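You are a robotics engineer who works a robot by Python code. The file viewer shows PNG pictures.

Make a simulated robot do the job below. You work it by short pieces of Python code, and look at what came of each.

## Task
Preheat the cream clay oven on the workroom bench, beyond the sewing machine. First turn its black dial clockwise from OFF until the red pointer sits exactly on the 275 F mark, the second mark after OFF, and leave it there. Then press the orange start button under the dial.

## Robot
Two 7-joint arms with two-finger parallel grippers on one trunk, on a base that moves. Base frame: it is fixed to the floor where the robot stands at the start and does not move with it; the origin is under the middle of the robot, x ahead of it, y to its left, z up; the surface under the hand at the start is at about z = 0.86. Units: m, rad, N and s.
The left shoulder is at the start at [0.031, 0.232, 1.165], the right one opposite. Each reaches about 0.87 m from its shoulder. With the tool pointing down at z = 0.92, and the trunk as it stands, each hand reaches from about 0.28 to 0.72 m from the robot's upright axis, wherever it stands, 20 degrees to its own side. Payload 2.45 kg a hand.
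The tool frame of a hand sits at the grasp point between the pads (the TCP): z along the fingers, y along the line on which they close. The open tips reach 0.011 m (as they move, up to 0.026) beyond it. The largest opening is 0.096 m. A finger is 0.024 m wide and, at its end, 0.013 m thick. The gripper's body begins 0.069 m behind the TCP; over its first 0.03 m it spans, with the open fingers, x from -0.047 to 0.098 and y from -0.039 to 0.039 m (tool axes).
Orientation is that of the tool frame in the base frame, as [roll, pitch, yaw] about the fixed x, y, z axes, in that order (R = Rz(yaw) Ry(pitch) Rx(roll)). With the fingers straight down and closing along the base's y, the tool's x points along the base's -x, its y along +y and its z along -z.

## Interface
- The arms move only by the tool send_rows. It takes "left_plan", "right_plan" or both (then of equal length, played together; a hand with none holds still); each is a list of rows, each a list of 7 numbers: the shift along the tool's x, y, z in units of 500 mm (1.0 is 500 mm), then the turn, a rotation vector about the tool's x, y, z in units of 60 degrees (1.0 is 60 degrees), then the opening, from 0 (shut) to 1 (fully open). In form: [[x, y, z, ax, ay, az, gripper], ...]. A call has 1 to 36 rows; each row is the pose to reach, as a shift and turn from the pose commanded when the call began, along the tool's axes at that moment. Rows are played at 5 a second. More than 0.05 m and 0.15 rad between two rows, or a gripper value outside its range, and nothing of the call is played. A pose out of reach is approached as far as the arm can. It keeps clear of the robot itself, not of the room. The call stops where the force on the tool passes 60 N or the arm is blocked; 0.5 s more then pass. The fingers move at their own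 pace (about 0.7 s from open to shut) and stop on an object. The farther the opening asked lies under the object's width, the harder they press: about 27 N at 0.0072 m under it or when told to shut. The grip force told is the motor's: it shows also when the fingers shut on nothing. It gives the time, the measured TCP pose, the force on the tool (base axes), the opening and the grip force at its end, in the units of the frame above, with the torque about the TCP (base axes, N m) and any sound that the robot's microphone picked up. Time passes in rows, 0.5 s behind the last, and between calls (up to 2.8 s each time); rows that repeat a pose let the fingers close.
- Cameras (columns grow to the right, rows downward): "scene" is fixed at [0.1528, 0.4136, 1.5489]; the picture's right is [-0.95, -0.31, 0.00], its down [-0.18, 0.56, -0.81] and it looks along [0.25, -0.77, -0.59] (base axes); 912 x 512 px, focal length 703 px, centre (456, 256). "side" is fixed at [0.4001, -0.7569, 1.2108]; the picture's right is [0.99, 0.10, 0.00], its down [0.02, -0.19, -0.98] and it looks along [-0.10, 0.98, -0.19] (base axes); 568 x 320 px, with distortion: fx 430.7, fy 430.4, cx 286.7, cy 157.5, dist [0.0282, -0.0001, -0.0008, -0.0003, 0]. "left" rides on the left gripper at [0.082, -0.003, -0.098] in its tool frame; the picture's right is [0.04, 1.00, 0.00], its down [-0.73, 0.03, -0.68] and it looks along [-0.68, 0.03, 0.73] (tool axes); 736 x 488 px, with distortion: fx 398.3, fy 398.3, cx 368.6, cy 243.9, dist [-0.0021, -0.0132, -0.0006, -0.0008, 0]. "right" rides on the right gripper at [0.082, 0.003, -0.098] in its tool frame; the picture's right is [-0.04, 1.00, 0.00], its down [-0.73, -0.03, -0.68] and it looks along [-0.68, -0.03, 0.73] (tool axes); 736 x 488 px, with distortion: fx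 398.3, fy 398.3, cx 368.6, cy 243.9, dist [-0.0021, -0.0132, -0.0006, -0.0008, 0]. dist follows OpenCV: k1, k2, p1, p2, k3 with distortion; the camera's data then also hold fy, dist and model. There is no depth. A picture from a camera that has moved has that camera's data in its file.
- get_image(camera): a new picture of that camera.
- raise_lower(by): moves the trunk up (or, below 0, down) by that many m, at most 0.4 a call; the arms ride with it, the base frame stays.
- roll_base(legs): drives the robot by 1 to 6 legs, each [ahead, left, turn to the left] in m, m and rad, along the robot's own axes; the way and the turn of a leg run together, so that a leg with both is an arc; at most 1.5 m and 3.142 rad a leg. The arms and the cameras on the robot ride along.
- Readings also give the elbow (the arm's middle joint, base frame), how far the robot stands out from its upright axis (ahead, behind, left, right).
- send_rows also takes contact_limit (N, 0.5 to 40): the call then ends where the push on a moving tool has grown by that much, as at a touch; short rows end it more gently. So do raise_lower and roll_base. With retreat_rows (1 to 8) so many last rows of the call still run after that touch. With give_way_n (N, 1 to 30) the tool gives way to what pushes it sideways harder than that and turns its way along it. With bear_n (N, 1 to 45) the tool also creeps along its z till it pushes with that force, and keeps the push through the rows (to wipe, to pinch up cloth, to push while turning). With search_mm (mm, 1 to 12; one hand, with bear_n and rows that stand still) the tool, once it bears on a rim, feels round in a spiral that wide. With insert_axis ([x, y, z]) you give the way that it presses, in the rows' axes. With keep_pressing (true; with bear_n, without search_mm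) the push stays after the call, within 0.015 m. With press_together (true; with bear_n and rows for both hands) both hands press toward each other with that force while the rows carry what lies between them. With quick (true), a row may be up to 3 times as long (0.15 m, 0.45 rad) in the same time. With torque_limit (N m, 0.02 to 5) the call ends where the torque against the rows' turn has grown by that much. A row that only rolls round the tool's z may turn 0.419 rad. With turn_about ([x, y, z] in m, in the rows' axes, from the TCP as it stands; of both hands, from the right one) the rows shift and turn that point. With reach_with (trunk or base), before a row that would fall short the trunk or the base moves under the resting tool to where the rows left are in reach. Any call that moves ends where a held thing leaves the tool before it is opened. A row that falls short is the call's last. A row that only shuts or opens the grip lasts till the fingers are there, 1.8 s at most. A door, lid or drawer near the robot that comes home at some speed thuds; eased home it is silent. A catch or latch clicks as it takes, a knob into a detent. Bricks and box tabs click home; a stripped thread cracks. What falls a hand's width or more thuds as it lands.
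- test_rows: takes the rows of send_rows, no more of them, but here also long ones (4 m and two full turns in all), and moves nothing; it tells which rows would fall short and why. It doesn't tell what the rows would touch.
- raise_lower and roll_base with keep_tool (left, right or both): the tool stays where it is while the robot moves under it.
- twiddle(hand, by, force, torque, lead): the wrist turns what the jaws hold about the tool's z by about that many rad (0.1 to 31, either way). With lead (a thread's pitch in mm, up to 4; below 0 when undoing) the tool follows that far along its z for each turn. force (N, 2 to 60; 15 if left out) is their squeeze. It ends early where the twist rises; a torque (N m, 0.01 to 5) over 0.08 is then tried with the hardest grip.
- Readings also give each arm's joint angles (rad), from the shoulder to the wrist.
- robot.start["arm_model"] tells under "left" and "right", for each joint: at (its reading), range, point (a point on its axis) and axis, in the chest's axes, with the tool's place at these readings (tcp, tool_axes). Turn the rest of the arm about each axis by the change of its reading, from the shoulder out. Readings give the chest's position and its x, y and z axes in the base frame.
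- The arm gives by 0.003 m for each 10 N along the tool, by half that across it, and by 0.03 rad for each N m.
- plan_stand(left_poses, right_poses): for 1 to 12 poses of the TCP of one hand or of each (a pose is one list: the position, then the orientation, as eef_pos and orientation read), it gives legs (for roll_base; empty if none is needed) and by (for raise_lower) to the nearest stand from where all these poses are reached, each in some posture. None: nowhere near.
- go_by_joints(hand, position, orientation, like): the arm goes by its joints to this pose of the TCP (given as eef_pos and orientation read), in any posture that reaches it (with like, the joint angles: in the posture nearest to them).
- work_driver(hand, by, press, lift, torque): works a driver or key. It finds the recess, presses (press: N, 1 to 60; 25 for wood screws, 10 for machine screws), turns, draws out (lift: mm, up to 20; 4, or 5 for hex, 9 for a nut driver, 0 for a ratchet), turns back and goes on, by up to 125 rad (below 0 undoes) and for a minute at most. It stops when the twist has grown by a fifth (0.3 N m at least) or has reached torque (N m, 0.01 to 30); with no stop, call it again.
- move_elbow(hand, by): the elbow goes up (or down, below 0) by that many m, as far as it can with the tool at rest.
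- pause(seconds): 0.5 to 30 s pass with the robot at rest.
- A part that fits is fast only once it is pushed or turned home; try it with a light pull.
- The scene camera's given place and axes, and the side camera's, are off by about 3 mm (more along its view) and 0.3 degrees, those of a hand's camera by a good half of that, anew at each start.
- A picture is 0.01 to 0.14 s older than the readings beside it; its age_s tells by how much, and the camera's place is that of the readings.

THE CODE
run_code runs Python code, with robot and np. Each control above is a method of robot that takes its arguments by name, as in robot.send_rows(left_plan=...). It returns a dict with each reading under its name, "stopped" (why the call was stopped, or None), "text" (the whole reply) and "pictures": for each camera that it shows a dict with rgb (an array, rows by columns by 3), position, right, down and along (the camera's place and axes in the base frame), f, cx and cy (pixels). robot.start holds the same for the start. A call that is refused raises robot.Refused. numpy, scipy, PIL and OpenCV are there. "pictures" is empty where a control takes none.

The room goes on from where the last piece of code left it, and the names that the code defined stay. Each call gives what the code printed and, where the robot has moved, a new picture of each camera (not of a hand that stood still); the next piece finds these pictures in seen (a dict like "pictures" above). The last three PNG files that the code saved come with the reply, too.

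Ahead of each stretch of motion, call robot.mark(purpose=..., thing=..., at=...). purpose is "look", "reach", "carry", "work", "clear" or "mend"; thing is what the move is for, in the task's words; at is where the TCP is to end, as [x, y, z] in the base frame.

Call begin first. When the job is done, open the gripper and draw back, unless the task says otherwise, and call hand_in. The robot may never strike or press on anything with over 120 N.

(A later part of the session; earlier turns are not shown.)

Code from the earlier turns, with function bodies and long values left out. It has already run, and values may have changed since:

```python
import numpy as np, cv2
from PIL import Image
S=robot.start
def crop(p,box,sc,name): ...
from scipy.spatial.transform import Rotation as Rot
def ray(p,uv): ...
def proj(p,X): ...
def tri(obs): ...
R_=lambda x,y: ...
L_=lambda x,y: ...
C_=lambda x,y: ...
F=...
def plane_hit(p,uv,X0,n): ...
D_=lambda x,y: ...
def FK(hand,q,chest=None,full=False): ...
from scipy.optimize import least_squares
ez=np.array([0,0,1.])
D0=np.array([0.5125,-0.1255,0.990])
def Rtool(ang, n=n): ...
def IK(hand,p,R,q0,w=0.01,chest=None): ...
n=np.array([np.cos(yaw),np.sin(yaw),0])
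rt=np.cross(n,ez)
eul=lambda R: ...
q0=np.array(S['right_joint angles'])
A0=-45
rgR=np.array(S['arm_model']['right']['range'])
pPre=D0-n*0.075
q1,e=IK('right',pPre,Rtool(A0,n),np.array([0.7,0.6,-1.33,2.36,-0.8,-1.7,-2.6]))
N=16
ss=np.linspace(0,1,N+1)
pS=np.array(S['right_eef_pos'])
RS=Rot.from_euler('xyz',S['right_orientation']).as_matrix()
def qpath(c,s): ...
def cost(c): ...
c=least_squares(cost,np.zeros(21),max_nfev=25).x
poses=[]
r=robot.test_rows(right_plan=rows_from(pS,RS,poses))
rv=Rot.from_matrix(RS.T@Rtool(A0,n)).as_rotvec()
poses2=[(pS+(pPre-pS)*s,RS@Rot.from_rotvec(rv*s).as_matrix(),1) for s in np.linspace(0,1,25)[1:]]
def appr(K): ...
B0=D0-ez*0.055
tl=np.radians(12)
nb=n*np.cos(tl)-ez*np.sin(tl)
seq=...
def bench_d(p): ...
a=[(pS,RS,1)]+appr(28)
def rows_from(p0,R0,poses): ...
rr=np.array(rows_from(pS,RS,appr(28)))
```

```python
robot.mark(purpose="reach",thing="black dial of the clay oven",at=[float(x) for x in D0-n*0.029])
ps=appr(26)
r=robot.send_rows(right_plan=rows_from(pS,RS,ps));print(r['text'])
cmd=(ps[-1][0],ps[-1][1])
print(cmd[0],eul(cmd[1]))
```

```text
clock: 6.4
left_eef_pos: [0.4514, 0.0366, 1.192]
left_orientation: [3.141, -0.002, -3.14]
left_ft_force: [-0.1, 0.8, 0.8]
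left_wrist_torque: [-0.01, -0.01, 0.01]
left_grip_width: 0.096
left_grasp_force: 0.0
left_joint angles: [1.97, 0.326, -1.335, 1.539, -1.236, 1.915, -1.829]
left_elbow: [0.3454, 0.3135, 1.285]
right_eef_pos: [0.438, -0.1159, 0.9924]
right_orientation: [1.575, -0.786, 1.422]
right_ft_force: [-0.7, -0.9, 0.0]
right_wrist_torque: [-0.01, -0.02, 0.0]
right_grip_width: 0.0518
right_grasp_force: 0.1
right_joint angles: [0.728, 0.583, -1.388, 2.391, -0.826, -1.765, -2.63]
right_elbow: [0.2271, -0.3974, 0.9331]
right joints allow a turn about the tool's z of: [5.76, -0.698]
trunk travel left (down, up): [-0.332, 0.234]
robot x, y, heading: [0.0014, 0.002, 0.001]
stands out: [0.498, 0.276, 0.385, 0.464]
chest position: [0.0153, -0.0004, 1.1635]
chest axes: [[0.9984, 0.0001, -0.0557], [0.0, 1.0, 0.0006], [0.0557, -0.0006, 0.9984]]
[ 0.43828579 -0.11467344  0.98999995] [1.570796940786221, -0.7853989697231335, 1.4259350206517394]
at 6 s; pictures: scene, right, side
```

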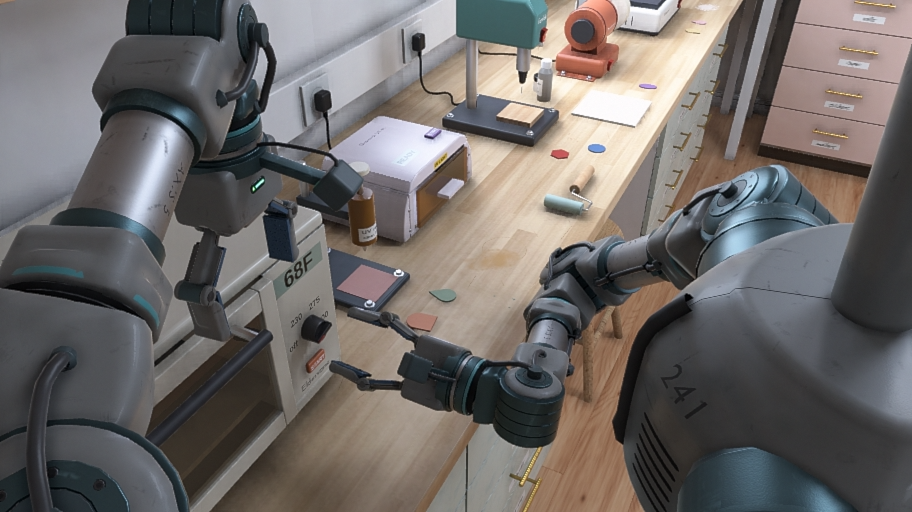

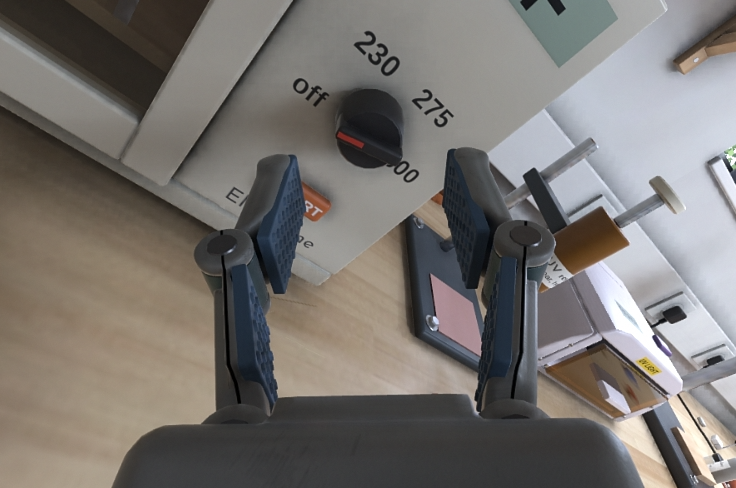

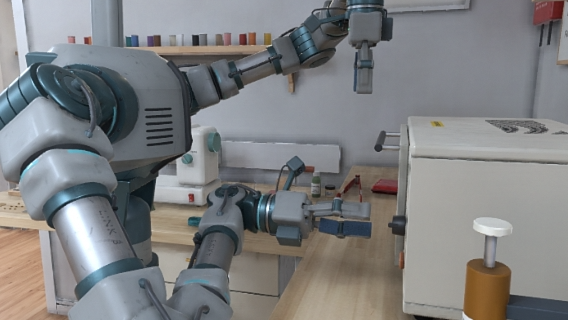

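```python
P1=dict(seen);r1=r
crop(P1['right'],(270,10,480,240),5,'a.png')
def rectify(p,X0,half=0.06,res=0.000125,cz=0):
    m=int(2*half/res);g=(np.arange(m)+.5)*res-half
    U,V=np.meshgrid(g,-g+cz)
    X=X0+U[...,None]*rt+V[...,None]*ez
    Y=X.reshape(-1,3)-p['position'];x=Y@p['right']/(Y@p['along']);y=Y@p['down']/(Y@p['along'])
    k1,k2,p1,p2,k3=p.get('dist',np.zeros(5));r2=x*x+y*y;k=1+k1*r2+k2*r2*r2
    xd=x*k+2*p1*x*y+p2*(r2+2*x*x);yd=y*k+p1*(r2+2*y*y)+2*p2*x*y
    u=(p['f']*xd+p['cx']).reshape(m,m).astype('f4');v=(p.get('fy',p['f'])*yd+p['cy']).reshape(m,m).astype('f4')
    im=cv2.remap(np.ascontiguousarray(p['rgb']),u,v,cv2.INTER_CUBIC)
    cv2.drawMarker(im,(m//2,int(m//2+cz/res)),(0,255,0),cv2.MARKER_CROSS,20,1)
    return im
Image.fromarray(rectify(P1['right'],D0)).save('b.png')
crop(P1['side'],(290,170,430,290),7,'c.png')
```

```text
at 6 s; pictures: a.png, b.png, c.png
```

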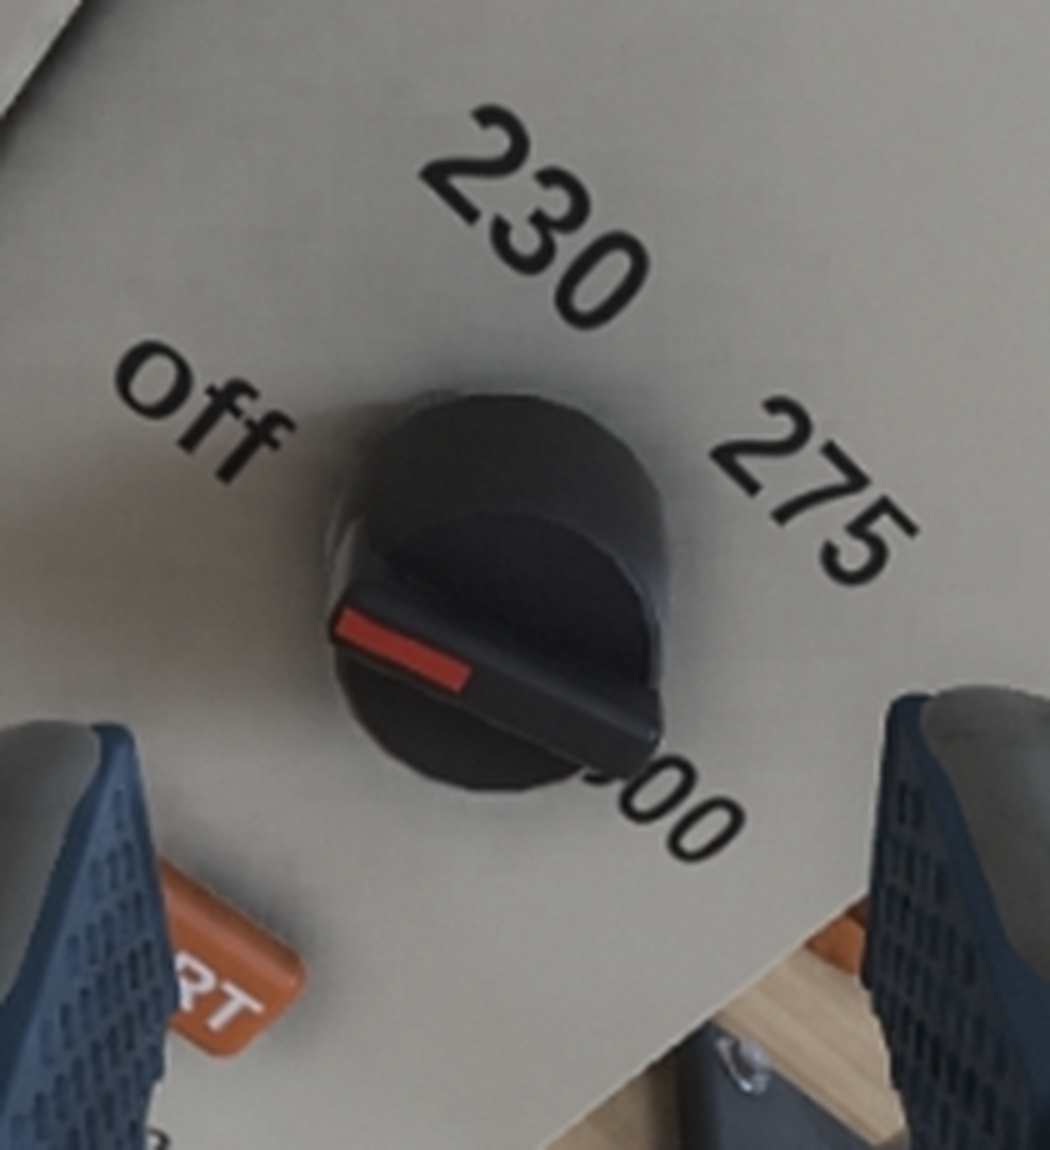

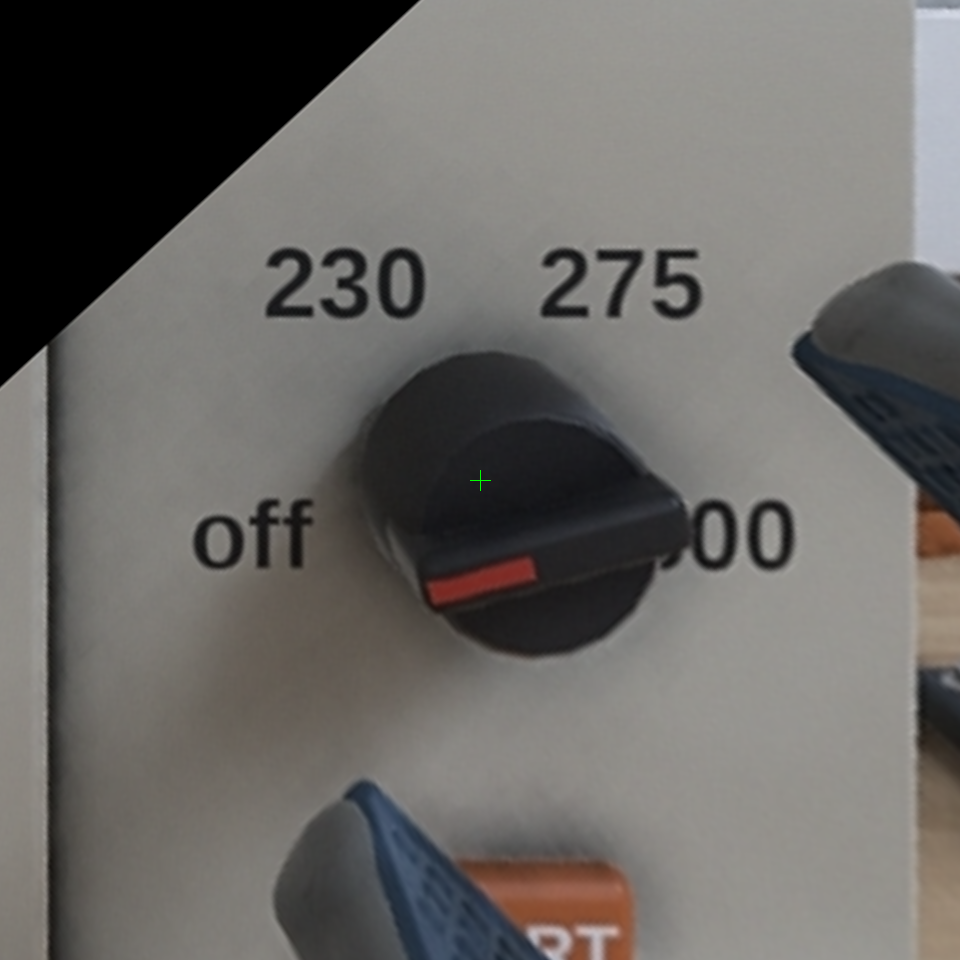

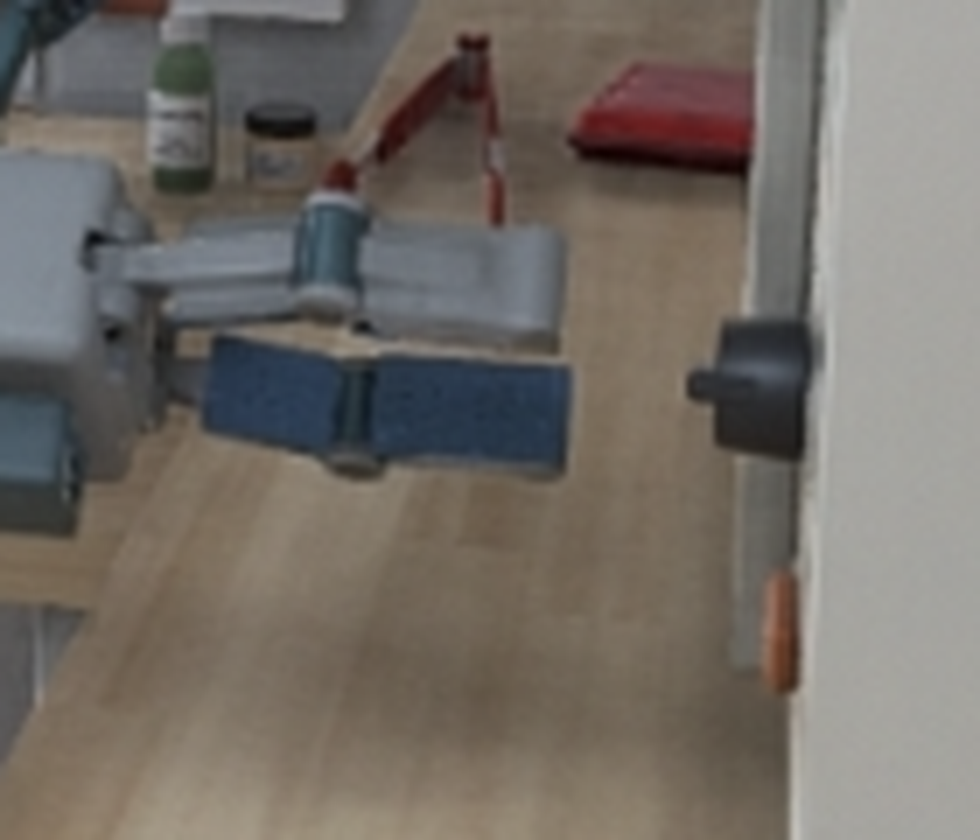

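```python
def N_(x,y,X0=D0,p=None):
    p=p or P1['right']
    return (p,tuple(proj(p,X0+rt*(x*.000125-.06)-ez*(y*.000125-.06))[0]))
for k,xy in {'off':(252,535),'230':(345,284),'275':(622,284),'ptr_out':(430,594)}.items():
    for nm,ob in (('R',F[k][:1]),('L',F[k][1:2]),('RL',F[k][:2])):
        X,e=tri(ob+[N_(*xy)]);d=X-D0;print(k,nm,X.round(4),e,'n,rt,z',(np.array([d@n,d@rt,d[2]])*1000).round(1))
pm=np.array(r1['right_eef_pos']);Rm=Rot.from_euler('xyz',r1['right_orientation']).as_matrix()
w=r1['right_grip_width']/2
for L in (0.02,0.023,0.026):
    print(L,((proj(P1['right'],[pm+Rm@[0.011,s*w,L] for s in(-1,1)])-[270,10]+.5)*5).round(0).tolist(),
      ((proj(P1['side'],[pm+Rm@[x,s*w,L] for s in(-1,1) for x in(.012,-.012)])-[290,170]+.5)*7).round(0).tolist())
print('dial in side',((proj(P1['side'],[D0-n*d for d in(0,.019,.025)])-[290,170]+.5)*7).round(0).tolist())
print('cam in tool',Rm.T@(P1['right']['position']-pm))
```

```text
off R [ 0.5138 -0.0967  0.984 ] [0.3, 0.3] n,rt,z [ -2.9 -28.7  -6. ]
off L [ 0.5152 -0.0973  0.9838] [0.5, 0.5] n,rt,z [ -1.4 -28.3  -6.2]
off RL [ 0.5144 -0.097   0.984 ] [0.7, 0.9, 0.4] n,rt,z [ -2.2 -28.5  -6. ]
230 R [ 0.5128 -0.1082  1.0148] [0.3, 0.3] n,rt,z [ -2.2 -17.1  24.8]
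230 L [ 0.5139 -0.1086  1.0148] [0.2, 0.2] n,rt,z [ -1.  -16.9  24.8]
230 RL [ 0.5134 -0.1084  1.0148] [0.6, 0.5, 0.2] n,rt,z [ -1.6 -17.   24.8]
275 R [ 0.5082 -0.1422  1.0147] [0.3, 0.3] n,rt,z [-1.9 17.2 24.7]
275 L [ 0.5089 -0.1425  1.0148] [0.1, 0.1] n,rt,z [-1.1 17.4 24.8]
275 RL [ 0.5086 -0.1424  1.0147] [0.5, 0.4, 0.2] n,rt,z [-1.5 17.3 24.7]
ptr_out R [ 0.487  -0.1077  0.9876] [0.4, 0.4] n,rt,z [-27.8 -13.9  -2.4]
ptr_out L [ 0.4881 -0.1078  0.9874] [0.0, 0.0] n,rt,z [-26.7 -14.   -2.6]
ptr_out RL [ 0.4877 -0.1078  0.9873] [0.7, 0.5, 0.3] n,rt,z [-27.1 -13.9  -2.7]
0.02 [[142.0, 774.0], [899.0, 747.0]] [[548.0, 366.0], [540.0, 464.0], [543.0, 258.0], [534.0, 359.0]]
0.023 [[147.0, 751.0], [892.0, 724.0]] [[561.0, 367.0], [553.0, 465.0], [557.0, 259.0], [549.0, 361.0]]
0.026 [[153.0, 729.0], [886.0, 703.0]] [[575.0, 369.0], [567.0, 466.0], [571.0, 260.0], [563.0, 362.0]]
dial in side [[803.0, 393.0], [711.0, 385.0], [683.0, 383.0]]
cam in tool [ 0.08268243  0.00128046 -0.09918627]
at 6 s; pictures: none, as the robot has not moved
```

```python
Dc=cmd[0]+n*0.075-rt*0.0003-ez*0.0018
pG=Dc-n*0.031
def go(ps,**kw):
    global cmd
    r=robot.send_rows(right_plan=rows_from(cmd[0],cmd[1],ps),**kw)
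    cmd=(ps[-1][0],ps[-1][1])
    print('\n'.join(l for l in r['text'].split('\n') if not l.startswith(('left','chest','stands','trunk'))));print('stopped',r['stopped'])
    return r
robot.mark(purpose="reach",thing="black dial of the clay oven",at=[float(x) for x in pG])
RG=Rtool(A0,n)
ps=[(cmd[0]+(pG-cmd[0])*s,RG,g) for s,g in((.2,.55),(.5,.5),(.78,.45),(.94,.45),(1,.45),(1,.23))]
r=go(ps)
```

```text
clock: 8.4
right_eef_pos: [0.4824, -0.1221, 0.99]
right_orientation: [1.571, -0.784, 1.423]
right_ft_force: [0.3, -2.1, 2.3]
right_wrist_torque: [0.02, 0.1, 0.16]
right_grip_width: 0.0305
right_grasp_force: 22.8
right_joint angles: [0.768, 0.6, -1.326, 2.29, -0.735, -1.663, -2.58]
right_elbow: [0.2357, -0.403, 0.9424]
right joints allow a turn about the tool's z of: [5.061, -1.047]
robot x, y, heading: [0.0014, 0.002, 0.001]
stopped None
at 8 s; pictures: scene, right, side
```

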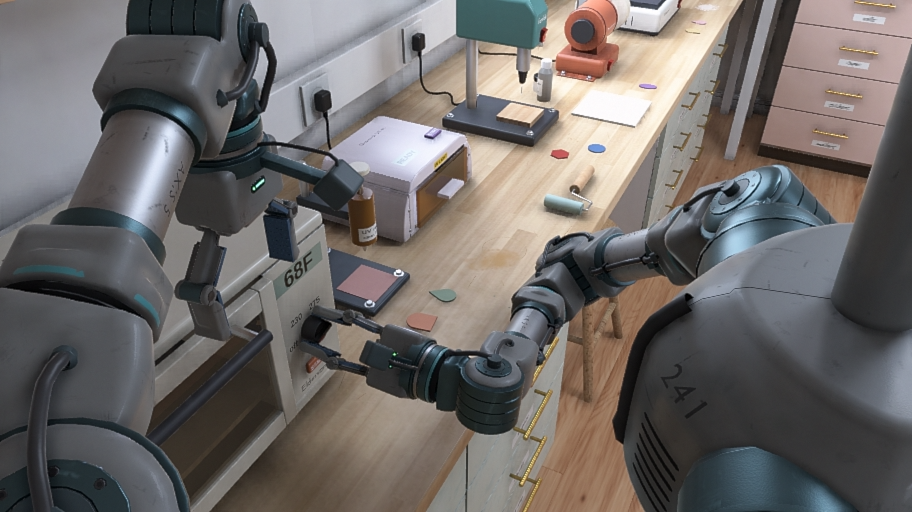

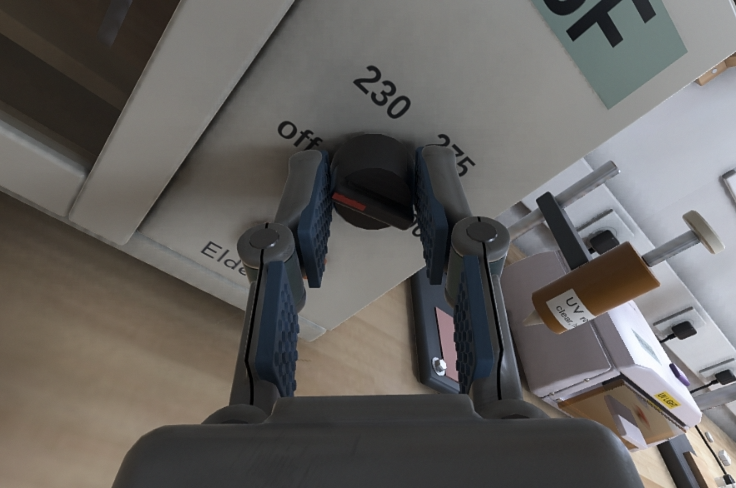

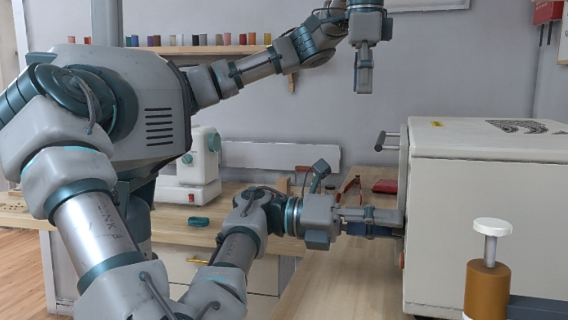

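```python
P2=dict(seen)
D1=D0-n*0.0016+ez*0.0007
def ptr(p,name=None):
    im=rectify(p,D1-n*0.0257,half=0.025,res=0.0001).astype(int)
    m=(im[...,0]>1.6*im[...,1])&(im[...,0]>1.6*im[...,2])&(im[...,0]>50)
    k,lab,st,ce=cv2.connectedComponentsWithStats(m.astype('u1'))
    if k<2: return None
    i=1+np.argmax(st[1:,4]);y,x=np.nonzero(lab==i)
    X=np.stack([x-249.5,249.5-y],1)*.1;mu=X.mean(0);v=np.linalg.svd(X-mu,full_matrices=False)[2][0]
    if v@mu<0:v=-v
    return round(np.degrees(np.arctan2(v[0],v[1])),1),mu.round(1),len(x)
print(ptr(P1['right']),ptr(P2['right']))
pG2=pG+RG[:,1]*0.0004
robot.mark(purpose="work",thing="black dial of the clay oven",at=[float(x) for x in pG2])
K=20;ps=[]
for u in np.linspace(0,1,K+1)[1:]:
    s=0.6*u+0.4*(3*u*u-2*u**3)
    ps.append((pG+(pG2-pG)*min(1,u*5),Rtool(A0+138.3*s,n),.23))
r=go(ps,torque_limit=0.9)
p=robot.get_image(camera='right')['pictures']['right'];print(ptr(p))
Image.fromarray(rectify(p,D1)).save('b.png')
```

```text
(np.float64(-104.7), array([-8.5, -1.6]), 3435) (np.float64(-103.9), array([-7.3, -1.6]), 2547)
clock: 12.8
right_eef_pos: [0.4822, -0.1225, 0.9897]
right_orientation: [-1.566, 0.061, -1.718]
right_ft_force: [0.7, -2.4, 0.0]
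right_wrist_torque: [-0.04, -0.28, -0.08]
right_grip_width: 0.0305
right_grasp_force: 22.4
right_joint angles: [0.274, 0.36, -0.819, 2.288, -0.901, -1.269, -0.52]
right_elbow: [0.1236, -0.333, 0.8487]
right joints allow a turn about the tool's z of: [2.618, -3.491]
robot x, y, heading: [0.0014, 0.002, 0.001]
heard: click, click
stopped None
(np.float64(34.8), array([4.8, 4.3]), 3112)
at 13 s; pictures: scene, right, side, b.png
```

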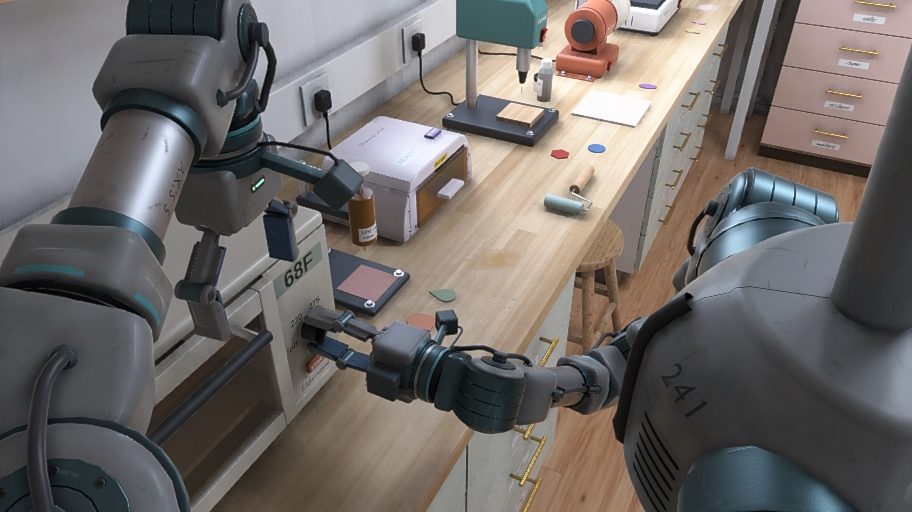

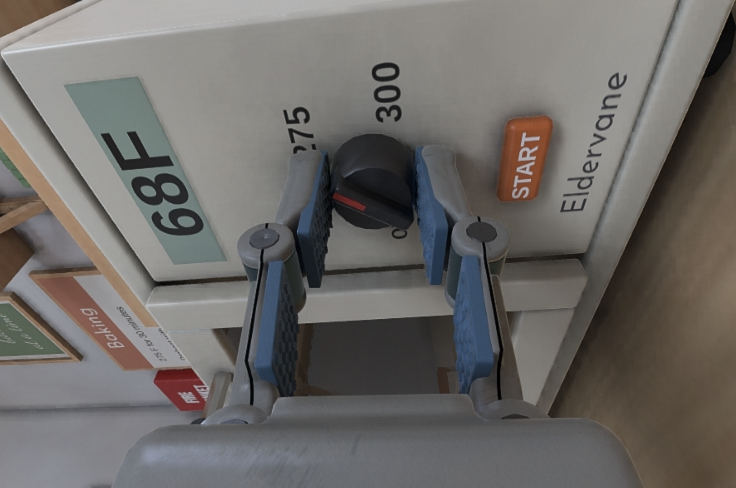

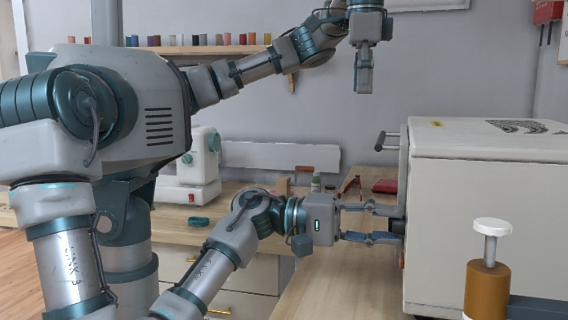

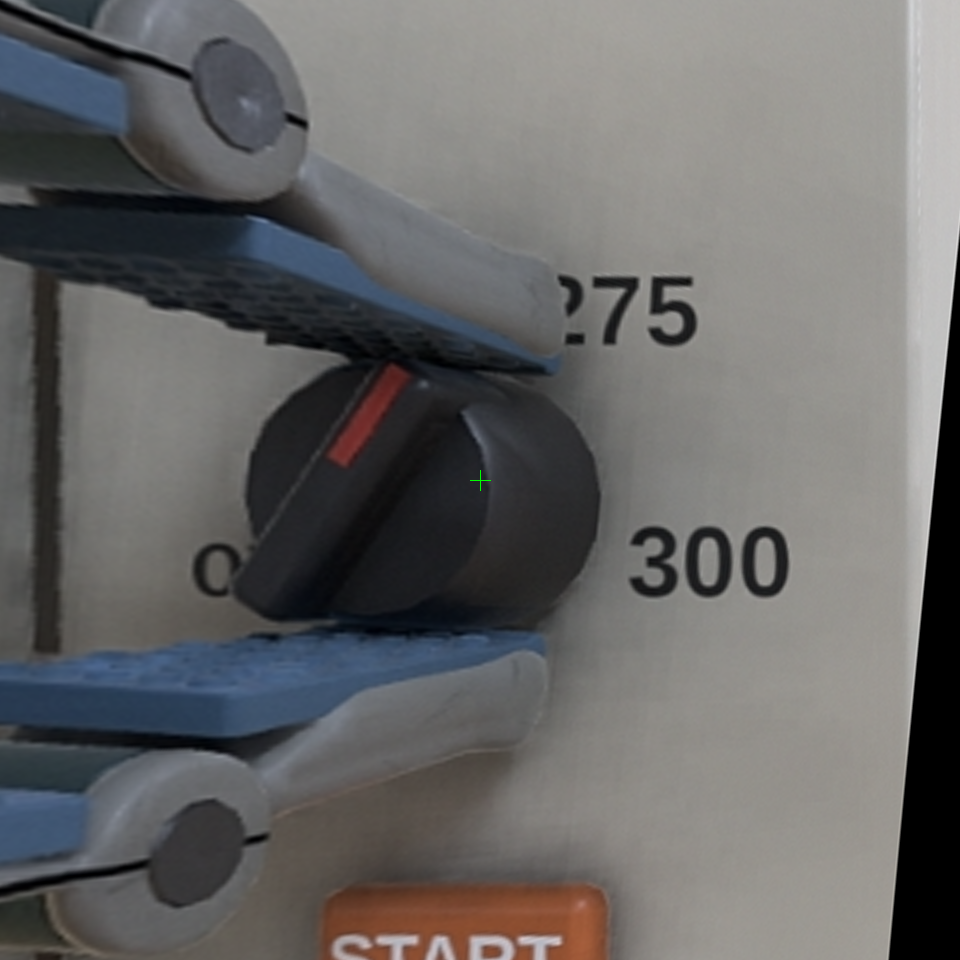

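```python
P3=dict(seen);r3=r
im=rectify(p,D1-n*0.005,half=0.04,res=0.0001,cz=-0.055);Image.fromarray(im).save('b.png')
i=im.astype(int);m=(i[...,0]>1.5*i[...,1])&(i[...,0]>2*i[...,2])&(i[...,0]>70);y,x=np.nonzero(m)
print('rt',(x.min()-400)*.1,(x.max()-400)*.1,'z',-55-(y.min()-400)*.1,-55-(y.max()-400)*.1)
X,e=tri(F['start'][:2]+[(p,(525,166))]);d=X-D1;print(X,e,np.array([d@n,d@rt,d[2]])*1000)
print(Dc,D1)
```

```text
rt -15.8 18.2 z -49.3 -64.8
[ 0.50465131 -0.12508161  0.93412852] [1.1, 1.4, 1.1] [ -6.22688099   0.71899727 -56.5714765 ]
[ 0.51254353 -0.12520329  0.98819995] [ 0.51091676 -0.12526903  0.9907    ]
at 13 s; pictures: b.png
```

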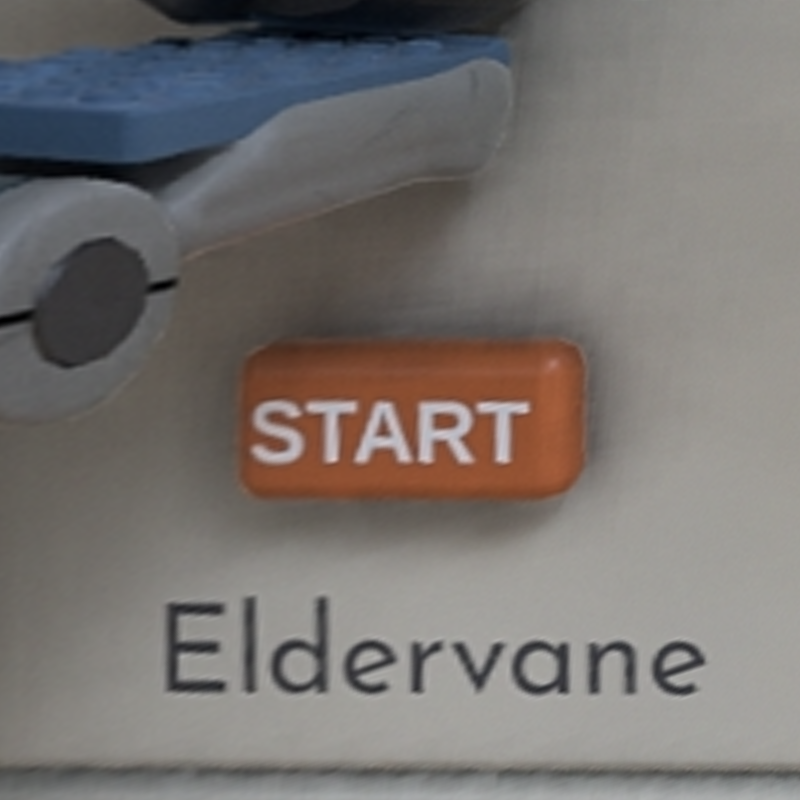

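```python
RE=cmd[1];pA=cmd[0];pB=pA-n*0.032
robot.mark(purpose="clear",thing="black dial of the clay oven",at=[float(x) for x in pB])
r=go([(pA,RE,.46)]+[(pA+(pB-pA)*s,RE,.46) for s in(.2,.65,1)])
tl=np.radians(8);nb=n*np.cos(tl)-ez*np.sin(tl)
Bf=Dc+ez*0.0003-ez*0.057-n*0.0062   # aim on the button's face
pP=Bf-nb*0.026-n*0.008
robot.mark(purpose="reach",thing="orange start button",at=[float(x) for x in pP])
ps=[];d=pP-pB;dn=(d@n)*n
for u in np.linspace(0,1,8)[1:]:
    s=3*u*u-2*u**3;t=tl*s
    ps.append((pB+(d-dn)*min(1,s*1.04)+dn*s**3,Rtool(A0+138.3-3.3*s,n*np.cos(t)-ez*np.sin(t)),max(0,.46*(1-u*1.75))))
r=go(ps)
```

```text
clock: 14.4
right_eef_pos: [0.4485, -0.1168, 0.9901]
right_orientation: [-1.569, 0.062, -1.717]
right_ft_force: [0.5, -0.1, 0.4]
right_wrist_torque: [0.02, 0.04, 0.01]
right_grip_width: 0.0444
right_grasp_force: 0.0
right_joint angles: [0.213, 0.36, -0.86, 2.358, -0.97, -1.3, -0.536]
right_elbow: [0.1014, -0.3301, 0.8397]
right joints allow a turn about the tool's z of: [2.967, -3.142]
robot x, y, heading: [0.0014, 0.002, 0.001]
stopped None
clock: 16.1
right_eef_pos: [0.4712, -0.1193, 0.9368]
right_orientation: [-1.706, 0.0, -1.715]
right_ft_force: [-0.8, 1.0, 0.0]
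right_wrist_torque: [-0.03, -0.01, 0.03]
right_grip_width: 0.0
right_grasp_force: 19.2
right_joint angles: [0.223, 0.377, -0.84, 2.257, -0.841, -1.3, -0.545]
right_elbow: [0.1073, -0.3387, 0.8449]
right joints allow a turn about the tool's z of: [2.618, -4.014]
robot x, y, heading: [0.0014, 0.002, 0.001]
stopped None
at 16 s; pictures: scene, right, side
```

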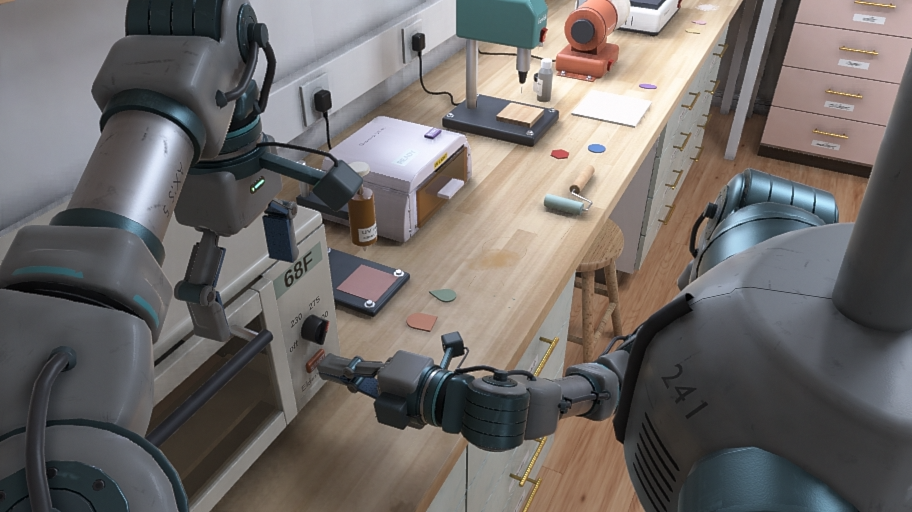

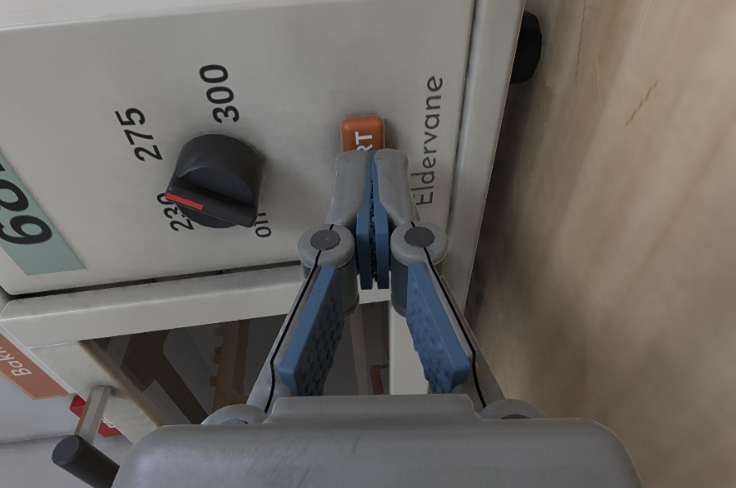

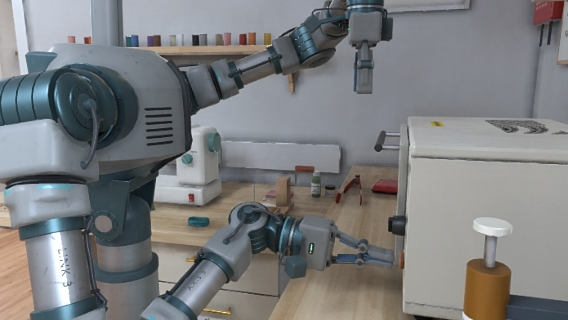

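```python
P4=dict(seen);a=ptr(P4['right']);print(a)
assert abs(a[0]-34.7)<3
p0=cmd[0];Rb=cmd[1]
robot.mark(purpose="work",thing="orange start button",at=[float(x) for x in p0+n*0.012+ez*0.001])
ps=[(p0+n*d+ez*0.001,Rb,0) for d in(.004,.007,.0085,.010,.0112,.0124,.0136,.0148,.016,.010,.0)]
r=go(ps,contact_limit=8,retreat_rows=2)
```

```text
(np.float64(34.6), array([3.9, 5.3]), 3622)
clock: 19.1
right_eef_pos: [0.4701, -0.1197, 0.9382]
right_orientation: [-1.709, -0.001, -1.714]
right_ft_force: [0.0, -0.2, 0.1]
right_wrist_torque: [-0.01, -0.04, 0.02]
right_grip_width: 0.0
right_grasp_force: 20.2
right_joint angles: [0.223, 0.372, -0.834, 2.262, -0.834, -1.304, -0.557]
right_elbow: [0.1058, -0.3357, 0.8476]
right joints allow a turn about the tool's z of: [2.618, -4.014]
robot x, y, heading: [0.0015, 0.002, 0.001]
heard: click
stopped None
at 19 s; pictures: scene, side
```

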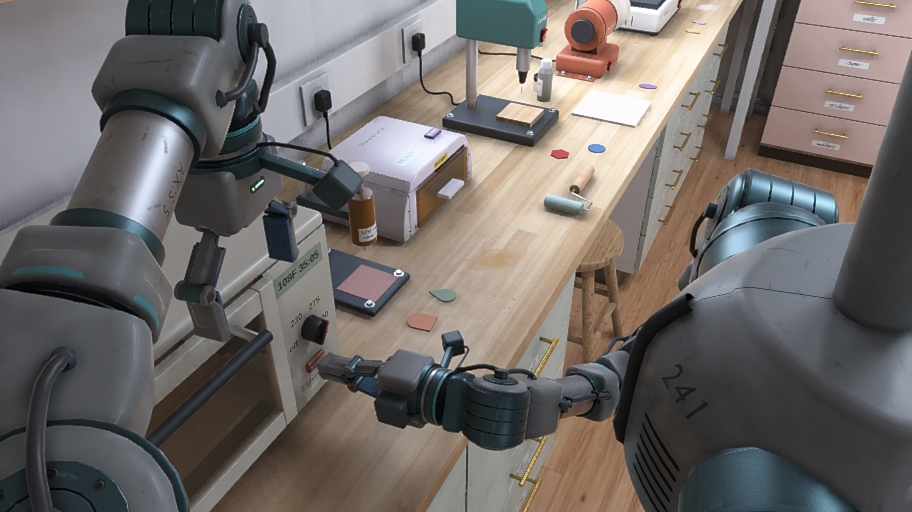

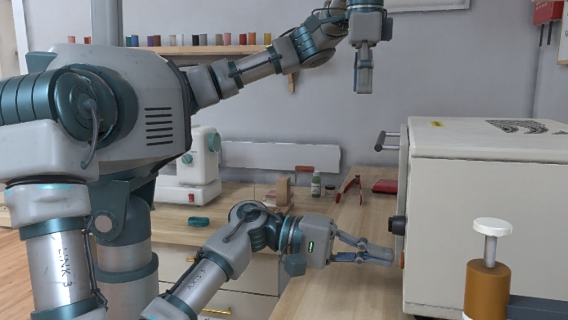

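```python
p0=cmd[0];Rb=cmd[1];pF=p0-n*0.085+ez*0.035-rt*0.015
ps=[(p0+(pF-p0)*s,Rb,g) for s,g in((.08,0),(.28,0),(.52,.2),(.76,.6),(.93,1),(1,1))]
t=robot.test_rows(right_plan=rows_from(p0,Rb,ps))['text'];print(t)
assert 'every row' in t
robot.mark(purpose="clear",thing="orange start button",at=[float(x) for x in pF])
r=go(ps)
p=robot.get_image(camera='right')['pictures']['right'];print(ptr(p))
Image.fromarray(rectify(p,D1,half=0.1,res=0.00022,cz=0.015)).save('b.png')
crop(robot.get_image(camera='scene')['pictures']['scene'],(250,230,370,410),5,'a.png')
```

```text
every row is in reach
clock: 20.6
right_eef_pos: [0.3889, -0.091, 0.9734]
right_orientation: [-1.716, -0.001, -1.718]
right_ft_force: [-0.8, -0.5, -1.1]
right_wrist_torque: [0.01, -0.03, 0.01]
right_grip_width: 0.0961
right_grasp_force: 0.1
right_joint angles: [0.138, 0.286, -0.997, 2.459, -1.023, -1.48, -0.698]
right_elbow: [0.0743, -0.3044, 0.8291]
right joints allow a turn about the tool's z of: [2.793, -2.618]
robot x, y, heading: [0.0014, 0.002, 0.001]
stopped None
(np.float64(34.1), array([6.3, 4.9]), 3530)
at 21 s; pictures: scene, right, side, b.png, a.png
```

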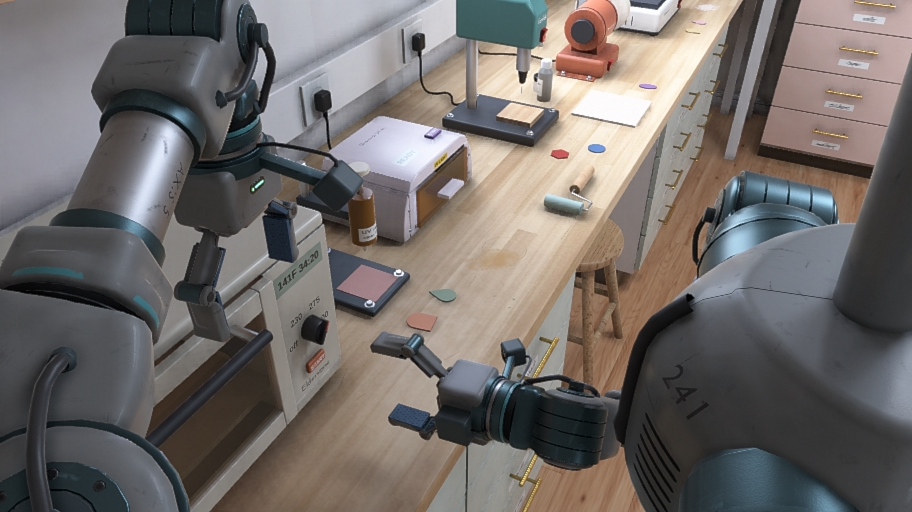

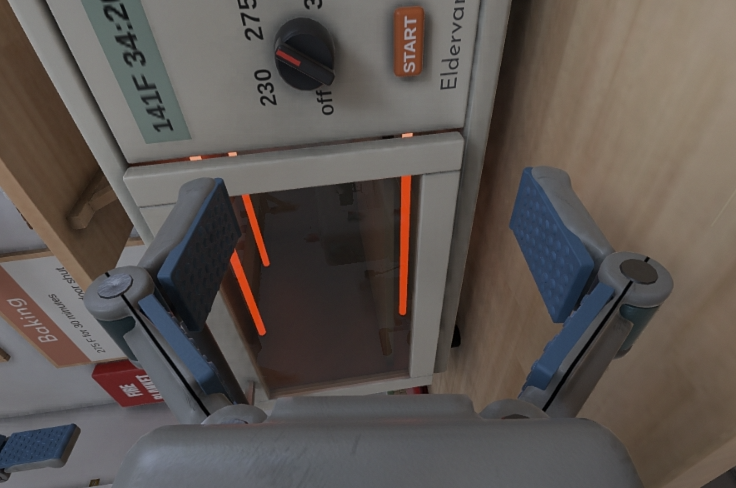

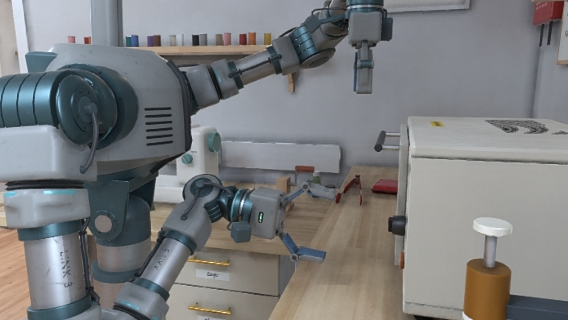

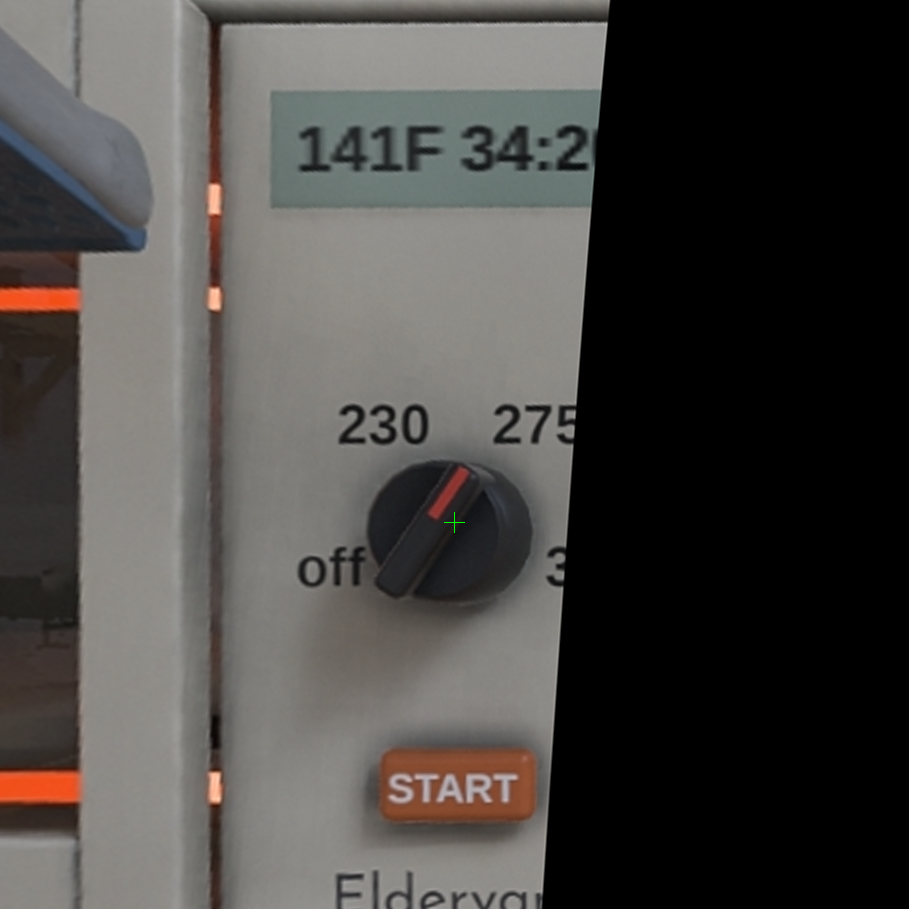

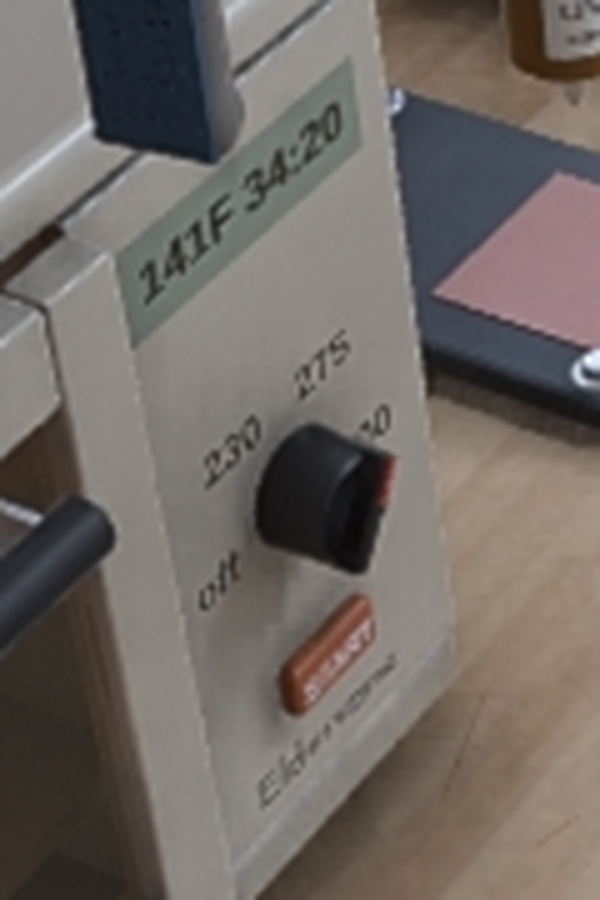

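Request:
hand_in()

```text
Handed in.
```

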